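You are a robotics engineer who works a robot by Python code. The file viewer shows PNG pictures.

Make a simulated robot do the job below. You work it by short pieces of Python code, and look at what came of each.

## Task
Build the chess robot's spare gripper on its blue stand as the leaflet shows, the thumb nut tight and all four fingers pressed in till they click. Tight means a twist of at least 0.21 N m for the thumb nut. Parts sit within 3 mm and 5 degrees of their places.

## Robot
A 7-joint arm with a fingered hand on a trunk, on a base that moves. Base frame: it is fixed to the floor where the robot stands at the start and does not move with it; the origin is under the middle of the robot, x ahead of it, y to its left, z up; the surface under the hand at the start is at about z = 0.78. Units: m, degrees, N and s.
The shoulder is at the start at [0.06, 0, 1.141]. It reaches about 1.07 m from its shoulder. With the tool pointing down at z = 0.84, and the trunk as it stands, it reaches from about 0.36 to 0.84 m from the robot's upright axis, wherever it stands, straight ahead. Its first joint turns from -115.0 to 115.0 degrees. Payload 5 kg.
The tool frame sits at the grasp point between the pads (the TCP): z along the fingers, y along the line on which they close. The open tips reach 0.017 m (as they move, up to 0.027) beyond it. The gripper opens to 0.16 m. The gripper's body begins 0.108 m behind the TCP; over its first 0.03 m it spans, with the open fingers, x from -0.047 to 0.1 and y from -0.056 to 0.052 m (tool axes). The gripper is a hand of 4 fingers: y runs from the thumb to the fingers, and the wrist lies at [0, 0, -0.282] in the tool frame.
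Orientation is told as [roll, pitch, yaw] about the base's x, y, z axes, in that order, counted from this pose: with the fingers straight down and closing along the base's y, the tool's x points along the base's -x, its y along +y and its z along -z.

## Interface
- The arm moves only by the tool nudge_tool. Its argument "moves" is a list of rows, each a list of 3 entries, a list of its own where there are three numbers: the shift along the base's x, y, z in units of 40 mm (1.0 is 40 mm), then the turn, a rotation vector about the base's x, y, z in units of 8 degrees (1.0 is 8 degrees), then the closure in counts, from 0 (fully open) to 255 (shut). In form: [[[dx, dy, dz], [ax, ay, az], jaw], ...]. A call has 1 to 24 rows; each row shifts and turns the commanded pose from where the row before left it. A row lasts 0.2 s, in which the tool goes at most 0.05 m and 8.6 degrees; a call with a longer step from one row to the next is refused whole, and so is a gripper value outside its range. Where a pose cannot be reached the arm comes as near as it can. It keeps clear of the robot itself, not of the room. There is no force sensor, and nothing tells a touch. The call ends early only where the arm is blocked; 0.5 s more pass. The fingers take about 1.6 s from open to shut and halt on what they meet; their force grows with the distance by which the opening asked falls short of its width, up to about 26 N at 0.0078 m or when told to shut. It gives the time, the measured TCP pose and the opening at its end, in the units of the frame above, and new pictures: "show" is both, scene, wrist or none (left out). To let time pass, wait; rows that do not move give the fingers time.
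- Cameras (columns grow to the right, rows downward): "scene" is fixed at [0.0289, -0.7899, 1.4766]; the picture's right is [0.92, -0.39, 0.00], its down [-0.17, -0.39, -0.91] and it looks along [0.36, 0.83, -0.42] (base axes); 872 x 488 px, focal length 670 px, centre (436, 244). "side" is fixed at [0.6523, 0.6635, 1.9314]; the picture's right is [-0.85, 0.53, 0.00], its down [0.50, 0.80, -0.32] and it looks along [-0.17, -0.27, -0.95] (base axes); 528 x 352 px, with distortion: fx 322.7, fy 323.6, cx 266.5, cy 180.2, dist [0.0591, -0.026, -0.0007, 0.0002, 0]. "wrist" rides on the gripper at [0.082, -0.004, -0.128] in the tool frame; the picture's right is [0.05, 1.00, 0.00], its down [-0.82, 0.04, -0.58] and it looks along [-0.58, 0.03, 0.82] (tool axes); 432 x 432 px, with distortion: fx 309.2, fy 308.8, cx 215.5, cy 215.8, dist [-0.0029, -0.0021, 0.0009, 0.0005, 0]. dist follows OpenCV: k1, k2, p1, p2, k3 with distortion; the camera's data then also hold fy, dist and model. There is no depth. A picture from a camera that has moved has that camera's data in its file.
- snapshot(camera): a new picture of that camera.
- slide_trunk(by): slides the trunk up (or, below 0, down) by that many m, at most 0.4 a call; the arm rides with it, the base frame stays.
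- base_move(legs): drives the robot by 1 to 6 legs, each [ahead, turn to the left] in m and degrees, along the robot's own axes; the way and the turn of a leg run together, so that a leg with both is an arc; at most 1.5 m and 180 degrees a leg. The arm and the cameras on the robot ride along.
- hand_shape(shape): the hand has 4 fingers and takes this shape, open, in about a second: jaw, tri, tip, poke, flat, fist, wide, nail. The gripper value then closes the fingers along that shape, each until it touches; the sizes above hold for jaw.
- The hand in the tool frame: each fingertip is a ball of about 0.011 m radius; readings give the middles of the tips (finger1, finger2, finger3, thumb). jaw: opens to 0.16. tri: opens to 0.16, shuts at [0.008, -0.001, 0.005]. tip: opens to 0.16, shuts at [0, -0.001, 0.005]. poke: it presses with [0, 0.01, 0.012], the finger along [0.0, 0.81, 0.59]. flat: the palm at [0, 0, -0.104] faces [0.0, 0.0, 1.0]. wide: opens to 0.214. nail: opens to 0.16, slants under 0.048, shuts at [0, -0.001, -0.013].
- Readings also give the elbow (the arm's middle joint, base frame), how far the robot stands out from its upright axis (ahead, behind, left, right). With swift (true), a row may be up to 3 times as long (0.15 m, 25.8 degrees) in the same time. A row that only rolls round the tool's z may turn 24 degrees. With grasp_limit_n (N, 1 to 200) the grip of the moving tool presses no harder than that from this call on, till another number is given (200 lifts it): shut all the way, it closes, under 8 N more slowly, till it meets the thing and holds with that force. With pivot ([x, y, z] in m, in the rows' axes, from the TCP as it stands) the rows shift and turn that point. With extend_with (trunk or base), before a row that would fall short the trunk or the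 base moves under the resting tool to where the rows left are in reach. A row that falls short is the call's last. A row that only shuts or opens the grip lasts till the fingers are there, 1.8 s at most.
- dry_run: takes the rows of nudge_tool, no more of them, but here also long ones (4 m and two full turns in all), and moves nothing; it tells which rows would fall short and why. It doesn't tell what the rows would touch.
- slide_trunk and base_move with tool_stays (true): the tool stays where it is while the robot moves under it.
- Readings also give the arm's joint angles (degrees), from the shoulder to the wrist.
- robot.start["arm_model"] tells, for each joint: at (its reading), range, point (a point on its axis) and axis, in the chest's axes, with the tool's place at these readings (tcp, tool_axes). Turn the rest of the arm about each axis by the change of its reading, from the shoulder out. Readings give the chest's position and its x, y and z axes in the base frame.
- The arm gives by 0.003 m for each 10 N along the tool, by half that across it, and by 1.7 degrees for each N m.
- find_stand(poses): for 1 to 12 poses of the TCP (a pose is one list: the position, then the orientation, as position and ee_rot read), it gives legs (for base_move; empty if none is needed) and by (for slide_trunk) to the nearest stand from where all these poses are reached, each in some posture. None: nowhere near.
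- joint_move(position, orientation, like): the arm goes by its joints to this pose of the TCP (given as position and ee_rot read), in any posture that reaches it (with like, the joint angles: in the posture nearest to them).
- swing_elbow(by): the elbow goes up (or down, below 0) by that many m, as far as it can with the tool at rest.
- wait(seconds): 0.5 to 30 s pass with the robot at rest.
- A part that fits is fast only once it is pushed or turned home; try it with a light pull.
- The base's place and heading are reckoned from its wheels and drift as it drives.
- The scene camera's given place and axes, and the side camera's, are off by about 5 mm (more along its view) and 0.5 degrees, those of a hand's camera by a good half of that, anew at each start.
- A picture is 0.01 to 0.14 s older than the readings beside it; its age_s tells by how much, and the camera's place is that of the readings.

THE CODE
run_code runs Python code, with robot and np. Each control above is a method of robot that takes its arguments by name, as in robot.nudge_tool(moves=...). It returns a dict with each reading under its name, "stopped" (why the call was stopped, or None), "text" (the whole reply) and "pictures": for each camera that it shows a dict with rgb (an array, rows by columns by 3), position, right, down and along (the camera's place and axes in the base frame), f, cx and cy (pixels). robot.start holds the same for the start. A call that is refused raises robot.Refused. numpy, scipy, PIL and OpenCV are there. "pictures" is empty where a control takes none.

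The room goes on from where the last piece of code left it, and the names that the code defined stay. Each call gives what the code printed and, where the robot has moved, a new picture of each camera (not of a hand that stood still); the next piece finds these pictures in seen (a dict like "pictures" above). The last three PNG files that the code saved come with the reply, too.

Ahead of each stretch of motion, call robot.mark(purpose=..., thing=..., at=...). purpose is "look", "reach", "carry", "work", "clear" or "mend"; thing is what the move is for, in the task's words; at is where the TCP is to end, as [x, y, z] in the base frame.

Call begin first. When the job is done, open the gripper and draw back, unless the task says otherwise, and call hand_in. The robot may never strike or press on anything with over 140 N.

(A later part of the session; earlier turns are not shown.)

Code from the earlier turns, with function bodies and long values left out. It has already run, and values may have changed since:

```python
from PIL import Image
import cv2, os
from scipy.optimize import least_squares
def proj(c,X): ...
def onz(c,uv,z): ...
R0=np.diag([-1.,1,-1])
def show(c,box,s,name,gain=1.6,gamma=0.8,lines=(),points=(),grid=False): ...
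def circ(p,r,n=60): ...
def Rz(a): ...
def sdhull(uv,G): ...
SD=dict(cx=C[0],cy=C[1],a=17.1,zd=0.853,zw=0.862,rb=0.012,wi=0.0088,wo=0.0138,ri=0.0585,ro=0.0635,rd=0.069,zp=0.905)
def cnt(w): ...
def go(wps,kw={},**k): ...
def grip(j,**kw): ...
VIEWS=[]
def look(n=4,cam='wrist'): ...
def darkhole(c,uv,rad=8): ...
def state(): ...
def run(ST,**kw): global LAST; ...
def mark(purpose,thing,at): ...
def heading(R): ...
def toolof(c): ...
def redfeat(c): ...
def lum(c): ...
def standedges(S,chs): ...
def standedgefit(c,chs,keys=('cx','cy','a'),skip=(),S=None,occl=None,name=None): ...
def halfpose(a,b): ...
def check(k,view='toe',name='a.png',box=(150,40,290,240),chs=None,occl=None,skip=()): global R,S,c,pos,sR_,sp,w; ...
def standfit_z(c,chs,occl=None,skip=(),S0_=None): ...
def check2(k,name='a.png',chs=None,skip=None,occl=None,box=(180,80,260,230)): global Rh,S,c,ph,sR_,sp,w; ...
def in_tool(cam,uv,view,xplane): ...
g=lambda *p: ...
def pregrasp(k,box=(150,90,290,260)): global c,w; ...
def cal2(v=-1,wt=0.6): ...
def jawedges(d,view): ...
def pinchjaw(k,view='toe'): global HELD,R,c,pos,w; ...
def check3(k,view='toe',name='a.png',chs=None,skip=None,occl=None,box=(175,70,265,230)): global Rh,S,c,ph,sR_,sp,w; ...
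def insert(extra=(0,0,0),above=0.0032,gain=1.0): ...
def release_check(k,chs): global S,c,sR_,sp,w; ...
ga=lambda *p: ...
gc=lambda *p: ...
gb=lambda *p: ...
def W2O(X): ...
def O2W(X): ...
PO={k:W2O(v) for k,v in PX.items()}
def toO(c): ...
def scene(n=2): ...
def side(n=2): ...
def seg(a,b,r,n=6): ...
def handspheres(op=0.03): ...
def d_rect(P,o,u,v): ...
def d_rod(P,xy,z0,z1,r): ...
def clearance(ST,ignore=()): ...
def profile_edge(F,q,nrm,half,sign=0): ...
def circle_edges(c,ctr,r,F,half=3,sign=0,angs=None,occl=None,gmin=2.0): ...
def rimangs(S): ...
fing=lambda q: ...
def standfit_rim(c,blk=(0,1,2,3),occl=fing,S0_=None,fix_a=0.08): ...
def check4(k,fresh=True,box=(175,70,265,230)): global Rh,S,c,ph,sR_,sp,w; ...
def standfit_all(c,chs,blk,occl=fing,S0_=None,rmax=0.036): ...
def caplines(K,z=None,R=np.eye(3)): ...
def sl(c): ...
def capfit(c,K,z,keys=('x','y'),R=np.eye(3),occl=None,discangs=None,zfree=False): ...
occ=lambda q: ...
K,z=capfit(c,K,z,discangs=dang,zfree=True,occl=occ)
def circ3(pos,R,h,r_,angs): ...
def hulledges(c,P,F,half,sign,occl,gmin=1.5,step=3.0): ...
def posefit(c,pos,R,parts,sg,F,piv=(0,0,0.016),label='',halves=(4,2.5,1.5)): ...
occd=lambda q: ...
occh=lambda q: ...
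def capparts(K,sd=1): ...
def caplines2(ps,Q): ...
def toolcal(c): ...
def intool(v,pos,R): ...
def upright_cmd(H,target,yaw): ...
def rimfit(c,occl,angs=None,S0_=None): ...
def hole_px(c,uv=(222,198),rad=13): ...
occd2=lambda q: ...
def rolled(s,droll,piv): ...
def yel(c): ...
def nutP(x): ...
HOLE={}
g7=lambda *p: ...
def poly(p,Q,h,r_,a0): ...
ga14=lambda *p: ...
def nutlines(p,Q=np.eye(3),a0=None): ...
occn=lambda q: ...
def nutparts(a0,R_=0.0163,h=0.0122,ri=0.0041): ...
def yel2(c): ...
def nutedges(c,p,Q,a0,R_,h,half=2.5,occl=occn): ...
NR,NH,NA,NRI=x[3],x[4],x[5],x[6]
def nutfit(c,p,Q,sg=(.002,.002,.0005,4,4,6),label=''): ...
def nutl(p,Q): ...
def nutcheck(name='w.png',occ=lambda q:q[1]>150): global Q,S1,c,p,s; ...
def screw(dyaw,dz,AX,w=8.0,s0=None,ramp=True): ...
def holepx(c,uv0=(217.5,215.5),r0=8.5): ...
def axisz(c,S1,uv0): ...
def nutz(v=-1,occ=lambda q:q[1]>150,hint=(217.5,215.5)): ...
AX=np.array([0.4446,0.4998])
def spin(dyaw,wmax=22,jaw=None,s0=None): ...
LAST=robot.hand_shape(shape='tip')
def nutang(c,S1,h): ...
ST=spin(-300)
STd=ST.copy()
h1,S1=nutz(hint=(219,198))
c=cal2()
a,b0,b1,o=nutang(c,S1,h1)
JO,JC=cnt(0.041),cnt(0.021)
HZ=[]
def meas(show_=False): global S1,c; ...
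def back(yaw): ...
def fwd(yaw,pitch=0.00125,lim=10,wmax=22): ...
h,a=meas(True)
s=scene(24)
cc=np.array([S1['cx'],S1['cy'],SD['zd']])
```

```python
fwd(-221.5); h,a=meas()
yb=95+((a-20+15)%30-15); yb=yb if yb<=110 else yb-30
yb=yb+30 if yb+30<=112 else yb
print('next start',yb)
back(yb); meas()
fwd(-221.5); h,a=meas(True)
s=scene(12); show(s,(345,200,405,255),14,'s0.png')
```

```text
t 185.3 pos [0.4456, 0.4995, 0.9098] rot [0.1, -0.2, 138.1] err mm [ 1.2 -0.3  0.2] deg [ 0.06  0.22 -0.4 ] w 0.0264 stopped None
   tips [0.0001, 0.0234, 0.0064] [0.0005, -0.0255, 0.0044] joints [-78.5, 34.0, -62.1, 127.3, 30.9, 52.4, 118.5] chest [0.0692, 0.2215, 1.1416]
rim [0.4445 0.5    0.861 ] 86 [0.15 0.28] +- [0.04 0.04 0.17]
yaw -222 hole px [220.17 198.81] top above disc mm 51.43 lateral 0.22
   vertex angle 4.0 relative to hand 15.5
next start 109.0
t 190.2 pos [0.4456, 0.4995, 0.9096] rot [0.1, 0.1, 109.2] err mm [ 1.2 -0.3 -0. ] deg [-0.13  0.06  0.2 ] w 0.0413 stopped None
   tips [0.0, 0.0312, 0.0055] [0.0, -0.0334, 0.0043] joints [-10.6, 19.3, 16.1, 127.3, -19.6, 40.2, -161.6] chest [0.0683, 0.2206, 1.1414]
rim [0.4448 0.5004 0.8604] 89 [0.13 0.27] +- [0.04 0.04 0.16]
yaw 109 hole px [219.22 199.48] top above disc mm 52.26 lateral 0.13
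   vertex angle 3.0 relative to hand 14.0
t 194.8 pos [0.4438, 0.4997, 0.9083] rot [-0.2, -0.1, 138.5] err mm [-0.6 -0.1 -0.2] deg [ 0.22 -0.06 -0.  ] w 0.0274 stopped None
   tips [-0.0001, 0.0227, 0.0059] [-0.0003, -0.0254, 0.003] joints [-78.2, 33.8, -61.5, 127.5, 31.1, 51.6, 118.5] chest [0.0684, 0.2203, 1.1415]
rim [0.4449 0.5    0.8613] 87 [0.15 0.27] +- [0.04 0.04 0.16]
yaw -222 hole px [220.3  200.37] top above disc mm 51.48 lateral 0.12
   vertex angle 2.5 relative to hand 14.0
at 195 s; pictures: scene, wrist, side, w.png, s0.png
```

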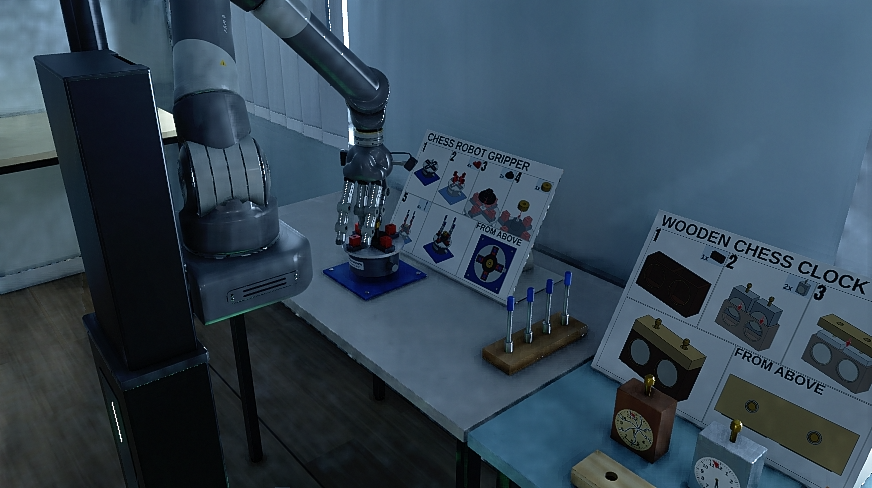

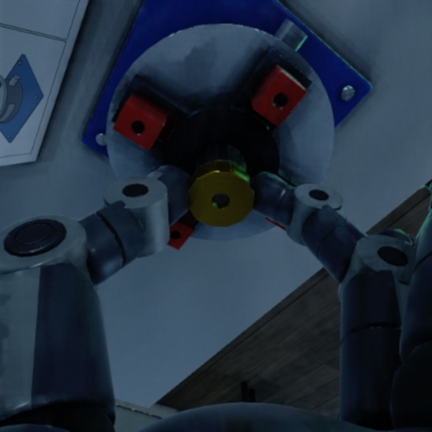

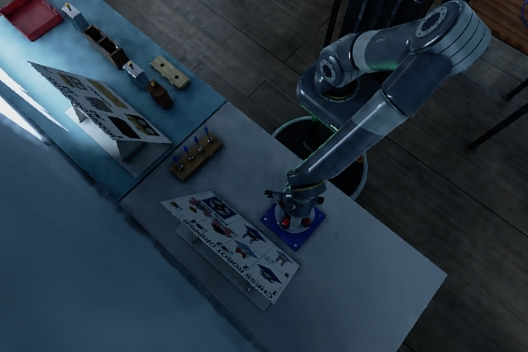

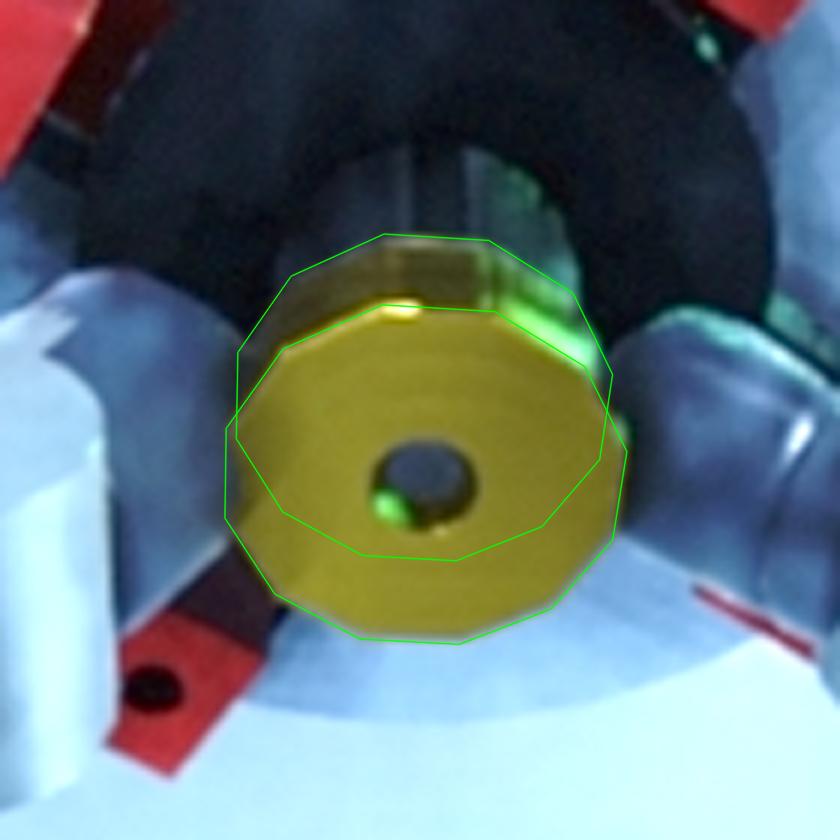

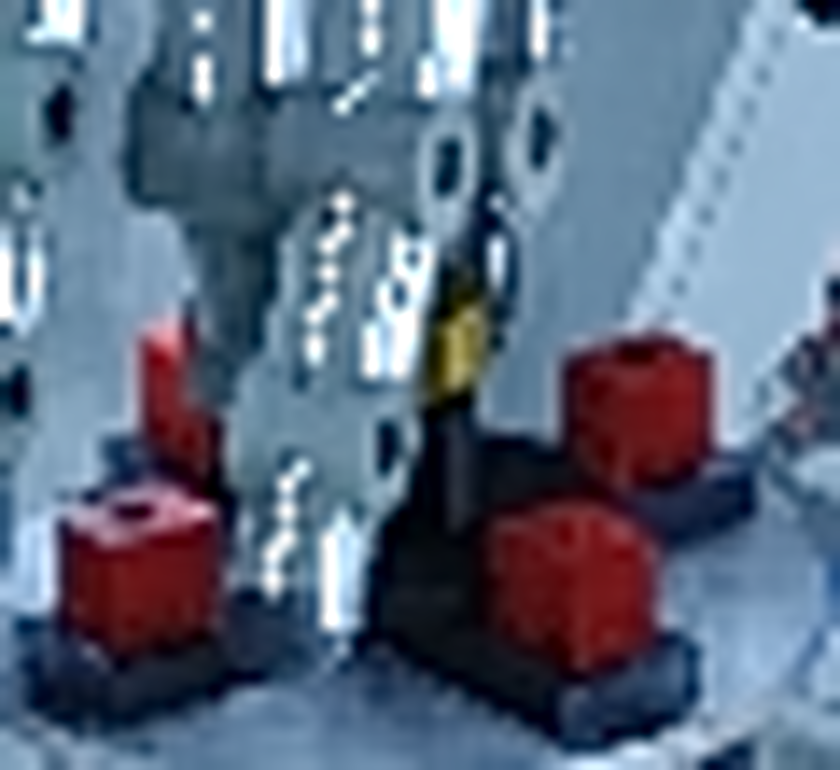

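```python
def nutsil(v,h0,a0):
    c=cal2(v)
    import io,contextlib
    with contextlib.redirect_stdout(io.StringIO()): S1=rimfit(c,lambda q:q[1]>150)
    F=yel2(c); x=np.array([h0,a0,NR])
    def P(x):
        o=np.array([S1['cx'],S1['cy'],S1['zd']+x[0]-NH]); Q=Rz(x[1]); return np.vstack([poly(o,Q,0,x[2],0),poly(o,Q,NH,x[2],0)])
    ctr=proj(c,P(x)).mean(0)
    for half in (3,1.5):
        U=hulledges(c,P(x),F,half,-1,lambda q:abs(q[0]-ctr[0])>24,gmin=1.0,step=1.0)
        sol=least_squares(lambda x:sdhull(proj(c,P(x)),U),x,x_scale=[0.001,3,0.0005],loss='cauchy',f_scale=0.3); x=sol.x
    return x,c,S1
n=len(HZ); vs=list(range(len(VIEWS)-n,len(VIEWS)))
for v,(yw,h,a) in zip(vs,HZ):
    x,c_,S_=nutsil(v,h,a); print(v,round(yw),round(VIEWS[v]['cmd']['yaw']),round(h*1000,2),a,'->',(x[0]*1000).round(2),x[1].round(1),(x[2]*1000).round(2))
ims=[show(cal2(v),(180,150,260,235),6,None,gain=3,gamma=0.7) for v in vs[-7::2]]
Image.fromarray(np.vstack([np.hstack(ims[:2]),np.hstack(ims[2:])])).save('cmp.png')
```

```text
56 94 94 55.28 24.5 -> 55.49 21.6 15.91
57 -222 -222 53.57 9.5 -> 53.28 8.4 15.9
58 108 108 54.41 9.0 -> 54.74 9.1 16.04
59 -222 -222 52.4 20.0 -> 52.35 18.3 15.92
60 108 108 53.2 20.0 -> 53.41 17.8 16.02
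61 -222 -222 51.43 4.0 -> 51.42 4.2 15.97
62 109 109 52.26 3.0 -> 52.46 3.0 16.0
63 -222 -222 51.48 2.5 -> 51.48 3.7 15.93
at 195 s; pictures: cmp.png
```

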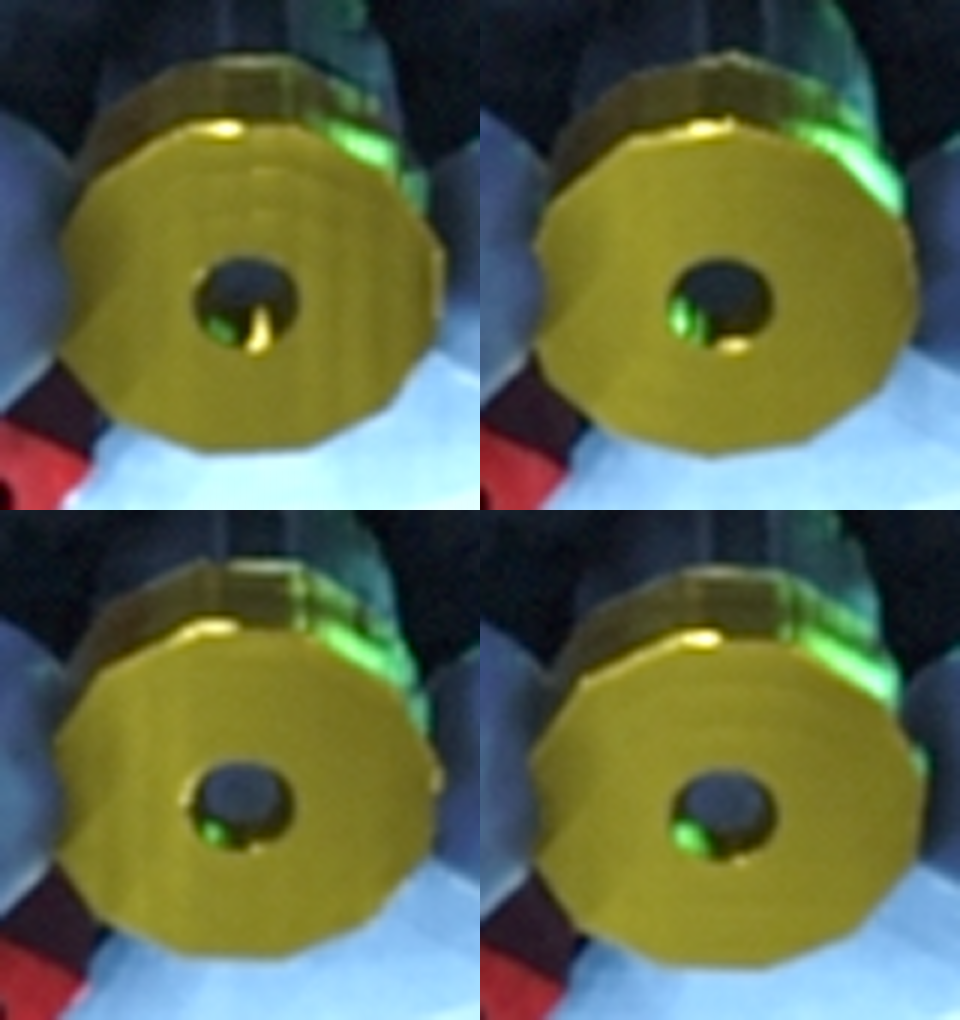

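```python
print([(i,round(v['cmd']['yaw']),round(v['cmd']['p'][2],4),np.round(v['cmd']['p'][:2],3).tolist()) for i,v in enumerate(VIEWS)][36:])
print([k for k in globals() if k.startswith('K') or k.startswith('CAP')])
try: print(K)
except Exception as e: print(e)
s=scene(24)
show(s,(470,165,565,250),10,'leaf.png',gain=1.8)
show(s,(415,205,475,275),12,'leaf2.png',gain=1.8)
```

```text
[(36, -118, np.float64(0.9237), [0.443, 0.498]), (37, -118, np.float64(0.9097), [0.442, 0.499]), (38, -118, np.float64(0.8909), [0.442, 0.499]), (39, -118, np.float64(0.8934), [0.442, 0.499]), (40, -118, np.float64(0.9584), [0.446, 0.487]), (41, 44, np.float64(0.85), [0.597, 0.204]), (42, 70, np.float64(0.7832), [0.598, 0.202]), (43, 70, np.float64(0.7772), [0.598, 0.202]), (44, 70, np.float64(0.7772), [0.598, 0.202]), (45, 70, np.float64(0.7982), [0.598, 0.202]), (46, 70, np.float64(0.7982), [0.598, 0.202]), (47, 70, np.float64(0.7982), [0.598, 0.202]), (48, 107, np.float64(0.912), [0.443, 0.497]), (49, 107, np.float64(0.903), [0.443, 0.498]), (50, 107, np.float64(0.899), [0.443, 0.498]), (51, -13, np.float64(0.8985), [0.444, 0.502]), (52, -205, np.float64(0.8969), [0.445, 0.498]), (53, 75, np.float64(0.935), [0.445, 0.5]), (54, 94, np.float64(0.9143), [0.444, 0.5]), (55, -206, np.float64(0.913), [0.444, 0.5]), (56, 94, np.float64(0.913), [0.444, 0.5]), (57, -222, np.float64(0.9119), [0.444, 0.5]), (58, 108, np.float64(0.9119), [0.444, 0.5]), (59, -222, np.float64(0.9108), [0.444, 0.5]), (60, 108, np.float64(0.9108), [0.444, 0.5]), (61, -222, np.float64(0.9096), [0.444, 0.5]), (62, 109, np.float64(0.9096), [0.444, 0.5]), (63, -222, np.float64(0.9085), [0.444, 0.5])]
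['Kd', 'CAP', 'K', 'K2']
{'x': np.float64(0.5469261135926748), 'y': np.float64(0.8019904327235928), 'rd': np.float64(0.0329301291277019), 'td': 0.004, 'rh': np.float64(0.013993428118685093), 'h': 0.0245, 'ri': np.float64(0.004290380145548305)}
at 195 s; pictures: leaf.png, leaf2.png
```

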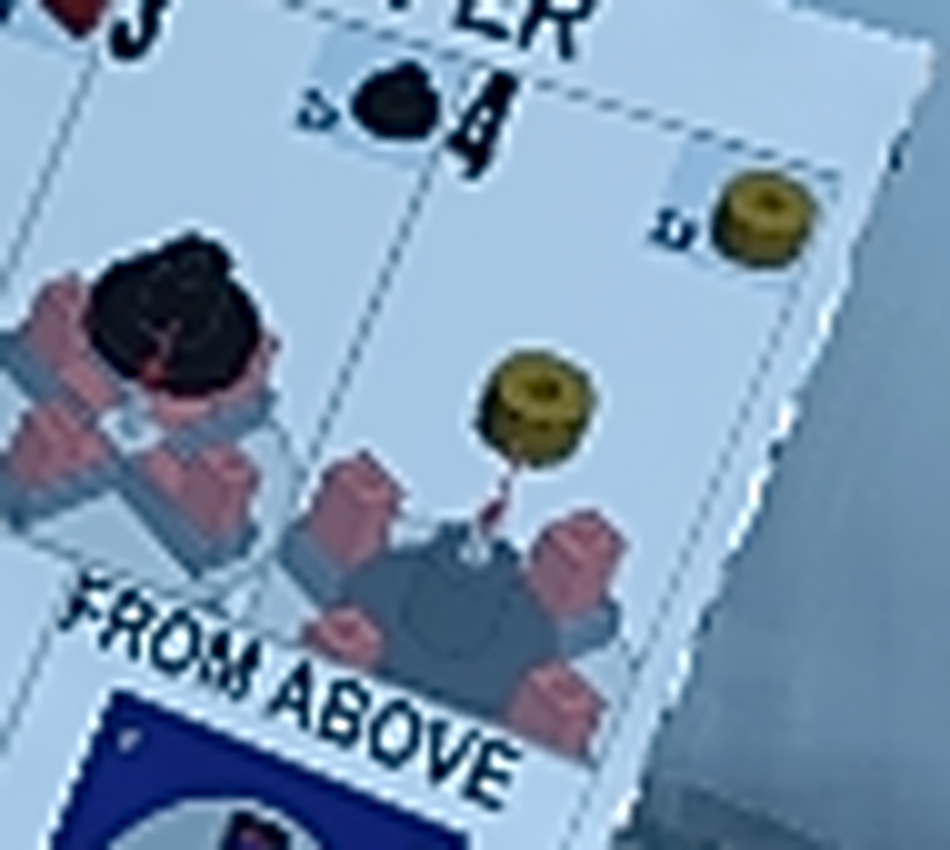

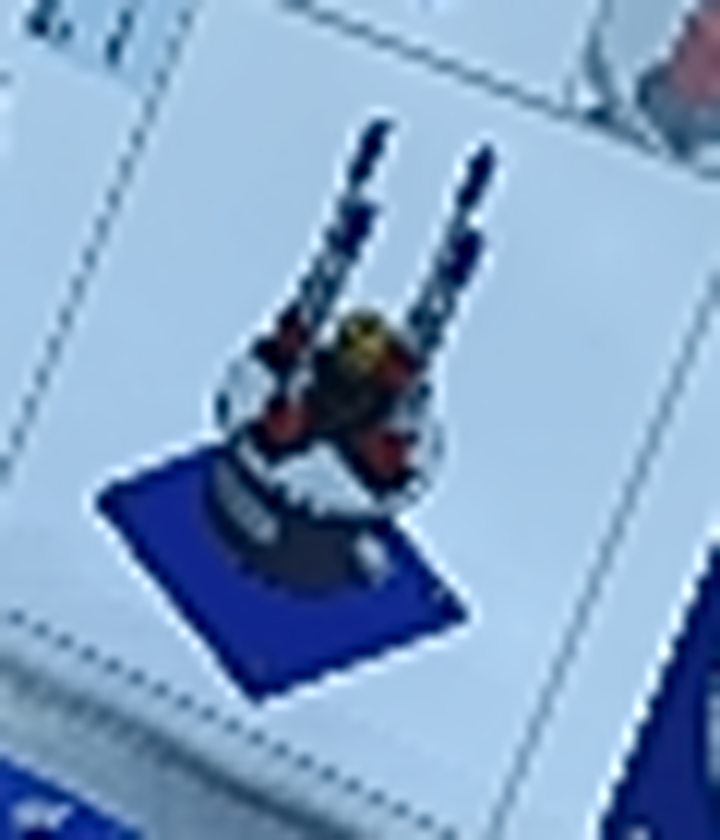

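```python
import io,contextlib
def qrim(c,occ=lambda q:q[1]>150):
    with contextlib.redirect_stdout(io.StringIO()): return rimfit(c,occ)
ims=[]
for v in (40,48,49,53):
    c_=cal2(v); S_=qrim(c_, (lambda q:q[1]>150)); cc=np.array([S_['cx'],S_['cy'],S_['zd']])
    uv=proj(c_,cc+[0,0,0.025])[0]; box=(uv[0]-62,uv[1]-62,uv[0]+62,uv[1]+62)
    print(v,cc.round(4))
    L=[circ(cc+[0,0,0.013],0.033),circ(cc+[0,0,0.013],0.014),(circ(cc+[0,0,0.034],0.014),(255,0,0)),(circ(cc+[0,0,0.040],0.014),(255,255,0))]
    ims.append(np.hstack([show(c_,box,5,None,gain=5,gamma=0.6)[:600,:600],show(c_,box,5,None,gain=5,gamma=0.6,lines=L)[:600,:600]]))
Image.fromarray(np.vstack(ims[:2])).save('a.png'); Image.fromarray(np.vstack(ims[2:])).save('b.png')
```

```text
40 [0.444  0.4989 0.8612]
48 [0.4452 0.5004 0.8606]
49 [0.4444 0.4996 0.8609]
53 [0.4446 0.4997 0.86  ]
at 195 s; pictures: a.png, b.png
```

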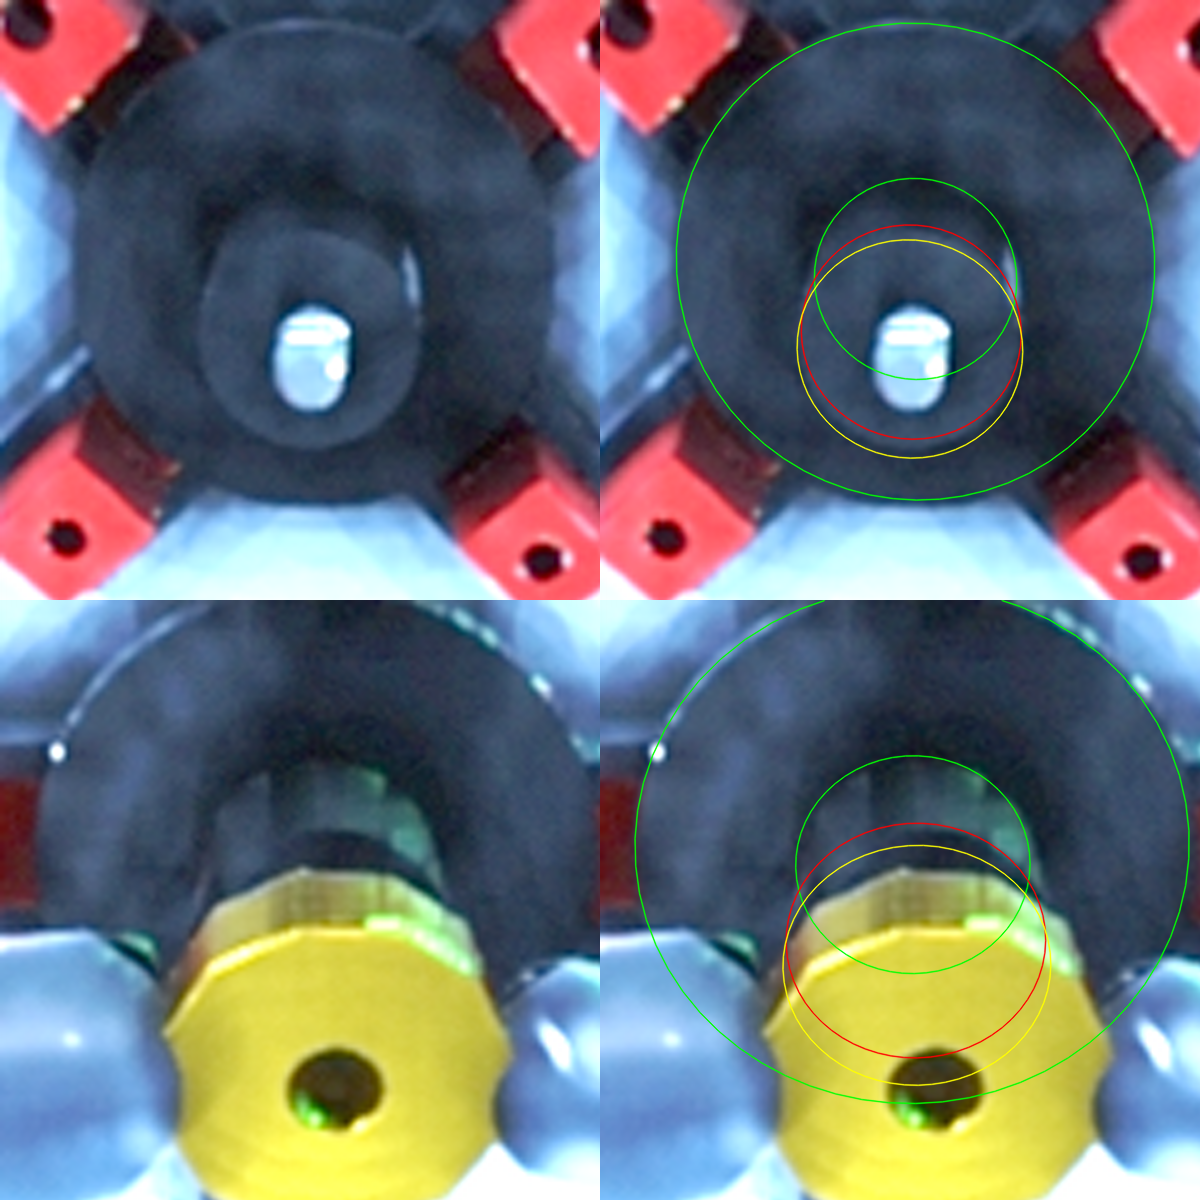

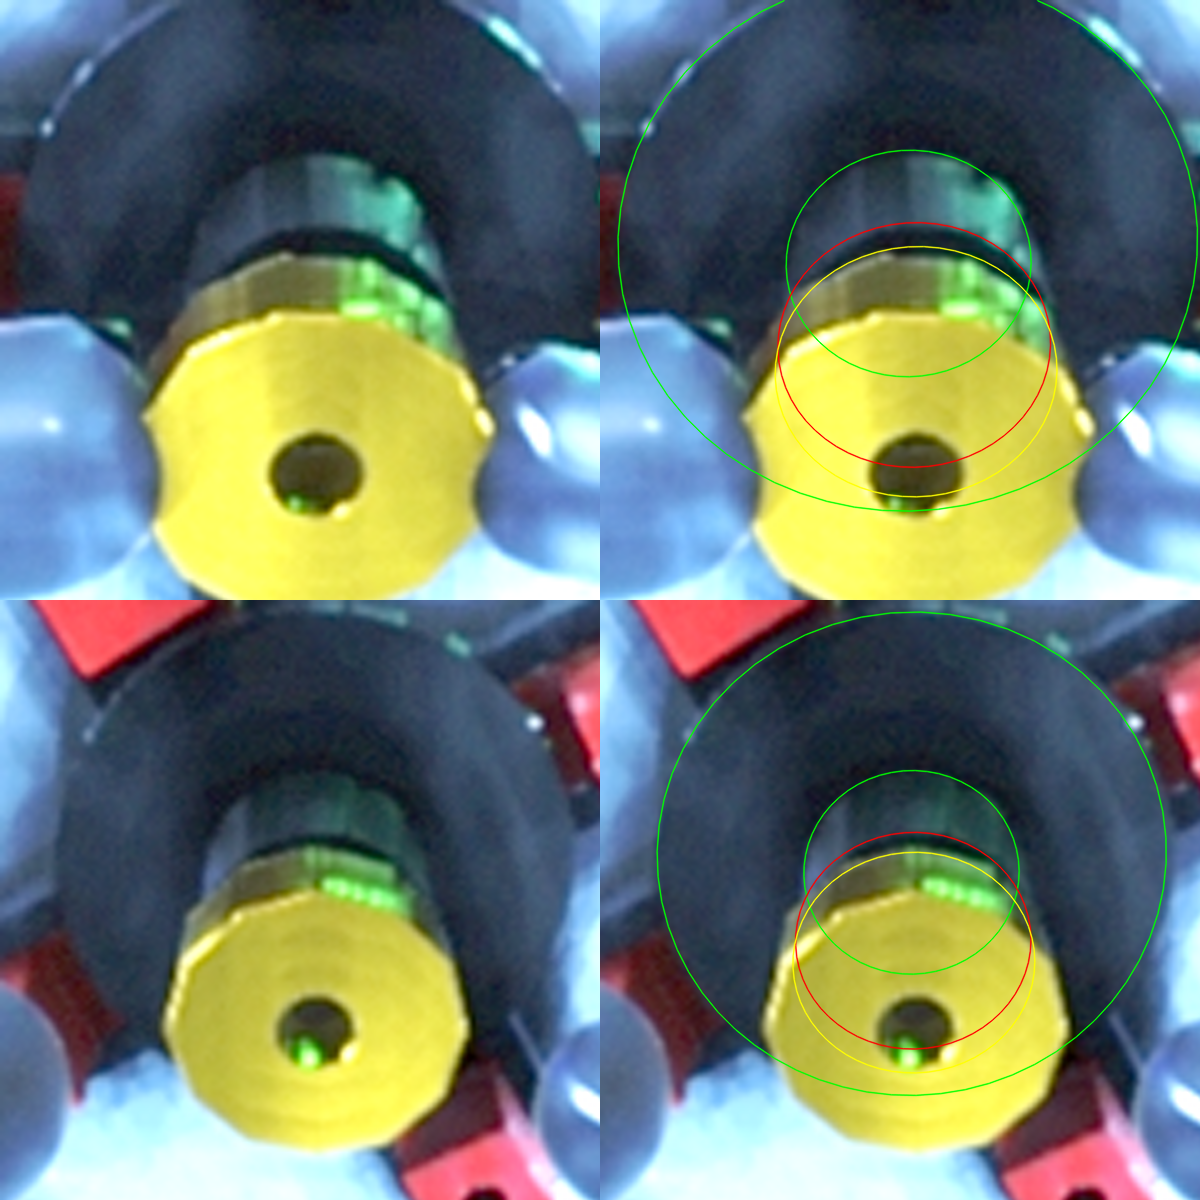

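```python
def camyaw(v):
    """true minus commanded yaw of the hand, from the stand's features in the wrist picture"""
    c=cal2(v); S_=qrim(c); cc=np.array([S_['cx'],S_['cy'],S_['zd']]); out={}
    p_,Rt=toolof(VIEWS[v]); yread=heading(Rt@R0.T)
    for k in range(4):
        P=cc+HOLE[k]; uv=proj(c,P)[0]
        if uv[1]>165 and not (abs(uv[0]-218)<45 and uv[1]>232): continue
        try:
            u=darkhole(c,uv,7); q=np.reshape(onz(c,np.reshape(u,(1,2)),P[2]),-1)-cc
            out[k]=(np.degrees(np.arctan2(q[1],q[0]))-np.degrees(np.arctan2(HOLE[k][1],HOLE[k][0]))+180)%360-180
        except Exception as e: print(k,e)
    dread=(yread-c['cmd']['yaw']+180)%360-180
    print(v,'cmd',round(c['cmd']['yaw'],1),'read-cmd',round(dread,2),'true-cmd by tower',{k:round(dread-x,2) for k,x in out.items()})
    return {k:dread-x for k,x in out.items()}
for v in (55,57,59,61,63,54,56,58,60,62): camyaw(v)
```

```text
0 setting an array element with a sequence. The requested array has an inhomogeneous shape after 1 dimensions. The detected shape was (2,) + inhomogeneous part.
3 setting an array element with a sequence. The requested array has an inhomogeneous shape after 1 dimensions. The detected shape was (2,) + inhomogeneous part.
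55 cmd -206.5 read-cmd -0.62 true-cmd by tower {}
0 setting an array element with a sequence. The requested array has an inhomogeneous shape after 1 dimensions. The detected shape was (2,) + inhomogeneous part.
3 setting an array element with a sequence. The requested array has an inhomogeneous shape after 1 dimensions. The detected shape was (2,) + inhomogeneous part.
57 cmd -221.5 read-cmd -0.57 true-cmd by tower {}
0 setting an array element with a sequence. The requested array has an inhomogeneous shape after 1 dimensions. The detected shape was (2,) + inhomogeneous part.
1 setting an array element with a sequence. The requested array has an inhomogeneous shape after 1 dimensions. The detected shape was (2,) + inhomogeneous part.
3 setting an array element with a sequence. The requested array has an inhomogeneous shape after 1 dimensions. The detected shape was (2,) + inhomogeneous part.
59 cmd -221.5 read-cmd -0.55 true-cmd by tower {}
0 setting an array element with a sequence. The requested array has an inhomogeneous shape after 1 dimensions. The detected shape was (2,) + inhomogeneous part.
1 setting an array element with a sequence. The requested array has an inhomogeneous shape after 1 dimensions. The detected shape was (2,) + inhomogeneous part.
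3 setting an array element with a sequence. The requested array has an inhomogeneous shape after 1 dimensions. The detected shape was (2,) + inhomogeneous part.
61 cmd -221.5 read-cmd -0.26 true-cmd by tower {}
0 setting an array element with a sequence. The requested array has an inhomogeneous shape after 1 dimensions. The detected shape was (2,) + inhomogeneous part.
1 setting an array element with a sequence. The requested array has an inhomogeneous shape after 1 dimensions. The detected shape was (2,) + inhomogeneous part.
3 setting an array element with a sequence. The requested array has an inhomogeneous shape after 1 dimensions. The detected shape was (2,) + inhomogeneous part.
63 cmd -221.5 read-cmd -0.07 true-cmd by tower {}
1 setting an array element with a sequence. The requested array has an inhomogeneous shape after 1 dimensions. The detected shape was (2,) + inhomogeneous part.
2 setting an array element with a sequence. The requested array has an inhomogeneous shape after 1 dimensions. The detected shape was (2,) + inhomogeneous part.
3 setting an array element with a sequence. The requested array has an inhomogeneous shape after 1 dimensions. The detected shape was (2,) + inhomogeneous part.
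54 cmd 93.5 read-cmd -0.42 true-cmd by tower {}
1 setting an array element with a sequence. The requested array has an inhomogeneous shape after 1 dimensions. The detected shape was (2,) + inhomogeneous part.
2 setting an array element with a sequence. The requested array has an inhomogeneous shape after 1 dimensions. The detected shape was (2,) + inhomogeneous part.
3 setting an array element with a sequence. The requested array has an inhomogeneous shape after 1 dimensions. The detected shape was (2,) + inhomogeneous part.
56 cmd 93.5 read-cmd -0.06 true-cmd by tower {}
1 setting an array element with a sequence. The requested array has an inhomogeneous shape after 1 dimensions. The detected shape was (2,) + inhomogeneous part.
3 setting an array element with a sequence. The requested array has an inhomogeneous shape after 1 dimensions. The detected shape was (2,) + inhomogeneous part.
58 cmd 108.5 read-cmd 0.03 true-cmd by tower {}
1 setting an array element with a sequence. The requested array has an inhomogeneous shape after 1 dimensions. The detected shape was (2,) + inhomogeneous part.
3 setting an array element with a sequence. The requested array has an inhomogeneous shape after 1 dimensions. The detected shape was (2,) + inhomogeneous part.
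60 cmd 108.5 read-cmd -0.04 true-cmd by tower {}
1 setting an array element with a sequence. The requested array has an inhomogeneous shape after 1 dimensions. The detected shape was (2,) + inhomogeneous part.
3 setting an array element with a sequence. The requested array has an inhomogeneous shape after 1 dimensions. The detected shape was (2,) + inhomogeneous part.
62 cmd 109.0 read-cmd 0.19 true-cmd by tower {}
at 195 s; pictures: none, as the robot has not moved
```

```python
def camyaw(v=-1):
    c=cal2(v); S_=qrim(c); cc=np.array([S_['cx'],S_['cy'],S_['zd']]); out={}
    p_,Rt=toolof(VIEWS[v]); yread=heading(Rt@R0.T)
    for k in range(4):
        P=cc+HOLE[k]; uv=proj(c,P)[0]
        if uv[1]>150 and not (abs(uv[0]-218)<50 and uv[1]>230): continue
        u,r_=darkhole(c,uv,10 if uv[1]<150 else 8); q=np.reshape(onz(c,np.reshape(u,(1,2)),P[2]),-1)-cc
        out[k]=(np.degrees(np.arctan2(q[1],q[0]))-np.degrees(np.arctan2(HOLE[k][1],HOLE[k][0]))+180)%360-180
    dread=(yread-c['cmd']['yaw']+180)%360-180
    print(v,'cmd',round(c['cmd']['yaw'],1),'read-cmd',round(dread,2),'true-cmd by tower',{k:round(dread-x,2) for k,x in out.items()})
    return {k:dread-x for k,x in out.items()}
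for v in (55,57,59,61,63,54,56,58,60,62): camyaw(v)
```

```text
55 cmd -206.5 read-cmd -0.62 true-cmd by tower {0: np.float64(-1.02), 3: np.float64(-0.3)}
57 cmd -221.5 read-cmd -0.57 true-cmd by tower {0: np.float64(-1.09), 1: np.float64(-0.09), 3: np.float64(-0.17)}
59 cmd -221.5 read-cmd -0.55 true-cmd by tower {0: np.float64(-1.18), 1: np.float64(-0.18), 3: np.float64(-0.3)}
61 cmd -221.5 read-cmd -0.26 true-cmd by tower {0: np.float64(-0.82), 1: np.float64(0.06), 3: np.float64(-0.01)}
63 cmd -221.5 read-cmd -0.07 true-cmd by tower {0: np.float64(-0.53), 1: np.float64(0.41), 3: np.float64(0.34)}
54 cmd 93.5 read-cmd -0.42 true-cmd by tower {1: np.float64(-0.0), 3: np.float64(-0.43)}
56 cmd 93.5 read-cmd -0.06 true-cmd by tower {1: np.float64(0.27), 3: np.float64(-0.05)}
58 cmd 108.5 read-cmd 0.03 true-cmd by tower {1: np.float64(0.13), 3: np.float64(-0.06)}
60 cmd 108.5 read-cmd -0.04 true-cmd by tower {1: np.float64(0.05), 3: np.float64(-0.15)}
62 cmd 109.0 read-cmd 0.19 true-cmd by tower {1: np.float64(0.45), 3: np.float64(0.34)}
at 195 s; pictures: none, as the robot has not moved
```

```python
def tighten(d,lim=None,n=3):
    s=state(); s[5]=255
    ST=np.tile(s,(n,1)); ST[:,3]+=d*np.arange(1,n+1)/n
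    mark('work','thumb nut, tighten it',s[:3])
    if lim: run(np.vstack([s,ST]),grasp_limit_n=lim)
    else: run(ST)
def nutnow(a0,h0=0.0515):
    look(8); x,c_,S_=nutsil(len(VIEWS)-1,h0,a0); print('nut top',(x[0]*1000).round(2),'angle',x[1].round(1),'R',(x[2]*1000).round(2)); camyaw()
    o=np.array([S_['cx'],S_['cy'],S_['zd']+x[0]-NH])
    show(c_,(150,120,290,260),6,'w.png',gain=3,gamma=0.7,lines=[poly(o,Rz(x[1]),NH,x[2],0)])
    return x
tighten(-12,20)
for a0 in (3,-8): 
    x=nutnow(a0) if a0==3 else nutsil(len(VIEWS)-1,0.0515,a0)[0]; print(x)
```

```text
t 196.0 pos [0.4464, 0.4993, 0.9098] rot [0.1, 0.2, 126.8] err mm [ 2.  -0.5  1.3] deg [-0.22 -0.04  0.3 ] w 0.0274 stopped None
   tips [-0.0001, 0.0227, 0.0059] [-0.0003, -0.0254, 0.003] joints [-80.1, 36.3, -64.4, 127.3, 33.1, 53.8, 127.3] chest [0.0688, 0.2202, 1.1415]
nut top 51.57 angle 1.4 R 15.94
-1 cmd -233.5 read-cmd 0.32 true-cmd by tower {0: np.float64(-0.28), 1: np.float64(0.49), 3: np.float64(0.65)}
[0.0516 1.427  0.0159]
[0.0516 1.4403 0.0159]
at 196 s; pictures: scene, wrist, side, w.png
```

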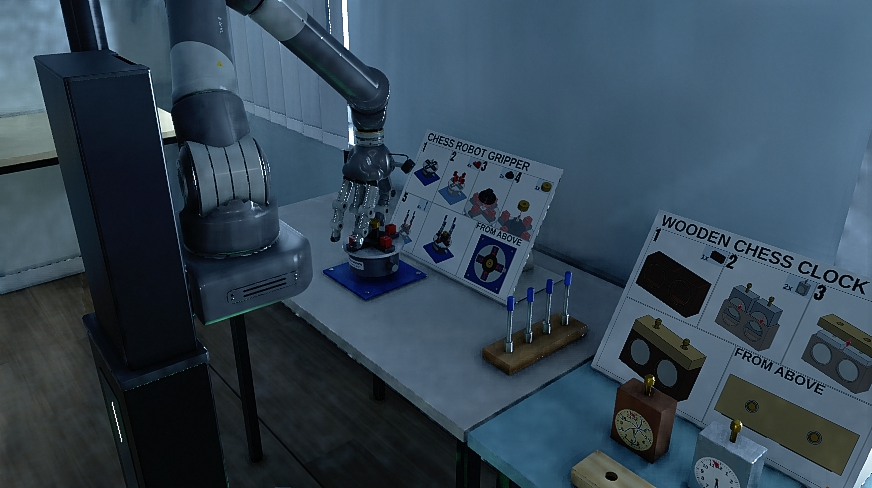

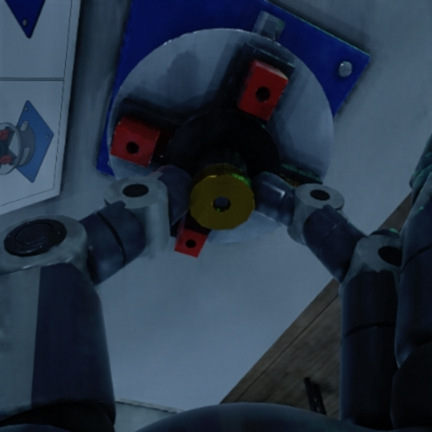

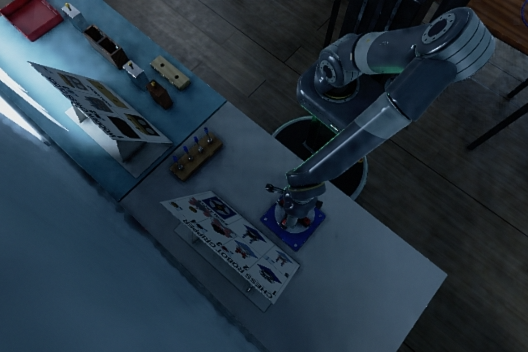

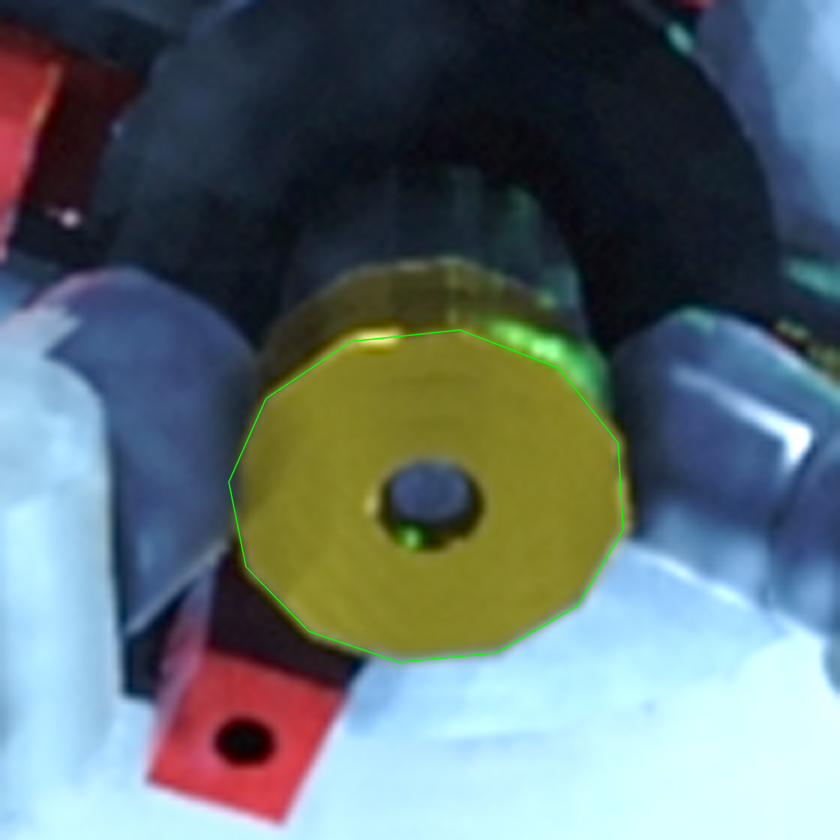

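```python
tighten(-25,None,4)
x=nutnow(0)
print(LAST['text'])
```

```text
t 197.2 pos [0.4465, 0.4991, 0.9087] rot [0.1, 0.2, 101.3] err mm [ 2.1 -0.7  0.2] deg [-0.22  0.06 -0.2 ] w 0.0272 stopped None
   tips [-0.0001, 0.0227, 0.0059] [0.0001, -0.0246, 0.0027] joints [-83.6, 41.7, -70.0, 127.4, 37.8, 59.2, 146.1] chest [0.0686, 0.2202, 1.1415]
nut top 52.66 angle 2.6 R 15.99
-1 cmd -258.5 read-cmd -0.12 true-cmd by tower {1: np.float64(0.2), 3: np.float64(-0.16)}
clock: 197.2
position: [0.4465, 0.4991, 0.9087]
ee_rot: [0.1, 0.2, 101.3]
width: 0.0272
shape: tip
fingertips: [[0.0309, 0.1018, 0.0018], [-0.0001, 0.0227, 0.0059], [-0.0295, 0.0942, 0.0042], [0.0001, -0.0246, 0.0027]]
joint angles: [-83.6, 41.7, -70.0, 127.4, 37.8, 59.2, 146.1]
elbow: [0.1266, 0.5061, 1.4186]
joints allow a turn about the tool's z of: [80.0, -360.0]
trunk travel left (down, up): [-0.75, 0.24]
robot x, y, heading: [0.0725, 0.2181, 14.7]
stands out: [0.515, 0.302, 0.345, 0.345]
chest position: [0.0686, 0.2202, 1.1415]
chest axes: [[0.9678, 0.2517, -0.0002], [-0.2517, 0.9678, 0.0001], [0.0002, 0.0, 1.0]]
at 197 s; pictures: scene, wrist, side, w.png
```

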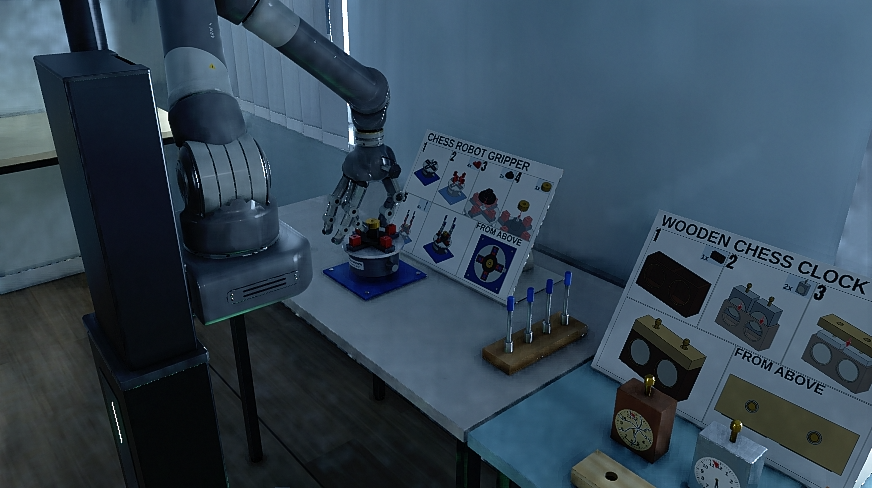

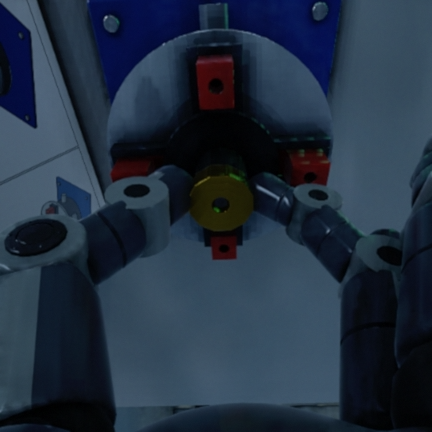

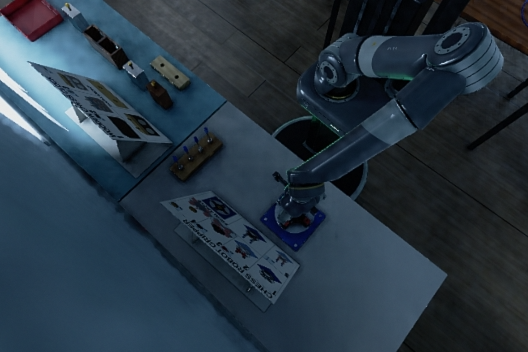

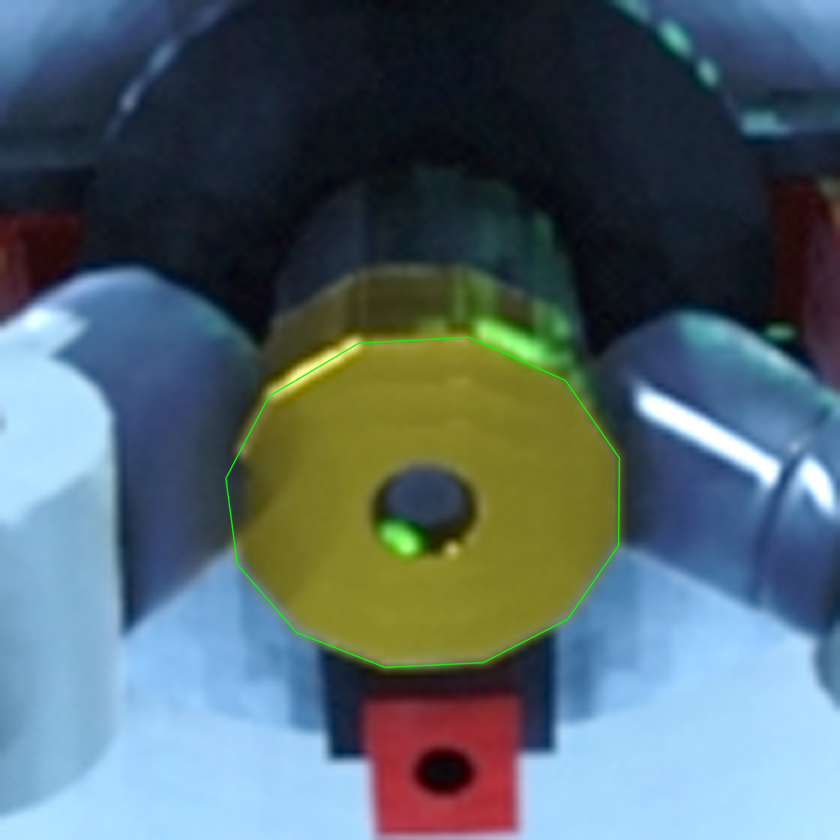

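```python
def rectify(c,o,u,v,W,H,ppm=4000):
    """picture of the plane o + a*u + b*v (a in 0..W, b in 0..H), upright"""
    a,b=np.meshgrid(np.arange(0,W,1/ppm),np.arange(H,0,-1/ppm))
    P=o+a[...,None]*u+b[...,None]*v
    uv=proj(c,P.reshape(-1,3)).reshape(*a.shape,2).astype(np.float32)
    im=cv2.remap(c['rgb'].astype(np.float32),uv[...,0],uv[...,1],cv2.INTER_CUBIC)
    return im
o=PO['lfBL']; u=PO['lfBR']-o; Wl=np.linalg.norm(u); u=u/Wl; v_=PO['lfTR']-PO['lfBR']; Hl=np.linalg.norm(v_); v_=v_/Hl
print(Wl,Hl)
im=rectify(cal2(51),o+u*0.10,u,v_,0.22,0.16,5000); Image.fromarray((np.clip(im/255*3,0,1)**0.8*255).astype(np.uint8)).save('a.png')
s=scene(24)
im=rectify(s,o+u*0.29+v_*0.14,u,v_,0.13,0.15,6000); Image.fromarray((np.clip(im/255*1.9,0,1)**0.8*255).astype(np.uint8)).save('b.png')
ims=[]
for v in (41,42,43,45):
    c_=cal2(v); F=yel2(c_); F=cv2.GaussianBlur(F,(0,0),6); j,i=np.unravel_index(F.argmax(),F.shape)
    ims.append(show(c_,(i-48,j-48,i+48,j+48),5,None,gain=3,gamma=0.7))
Image.fromarray(np.vstack([np.hstack(ims[:2]),np.hstack(ims[2:])])).save('c.png')
```

```text
0.41705677405898894 0.2985992927699299
at 197 s; pictures: a.png, b.png, c.png
```

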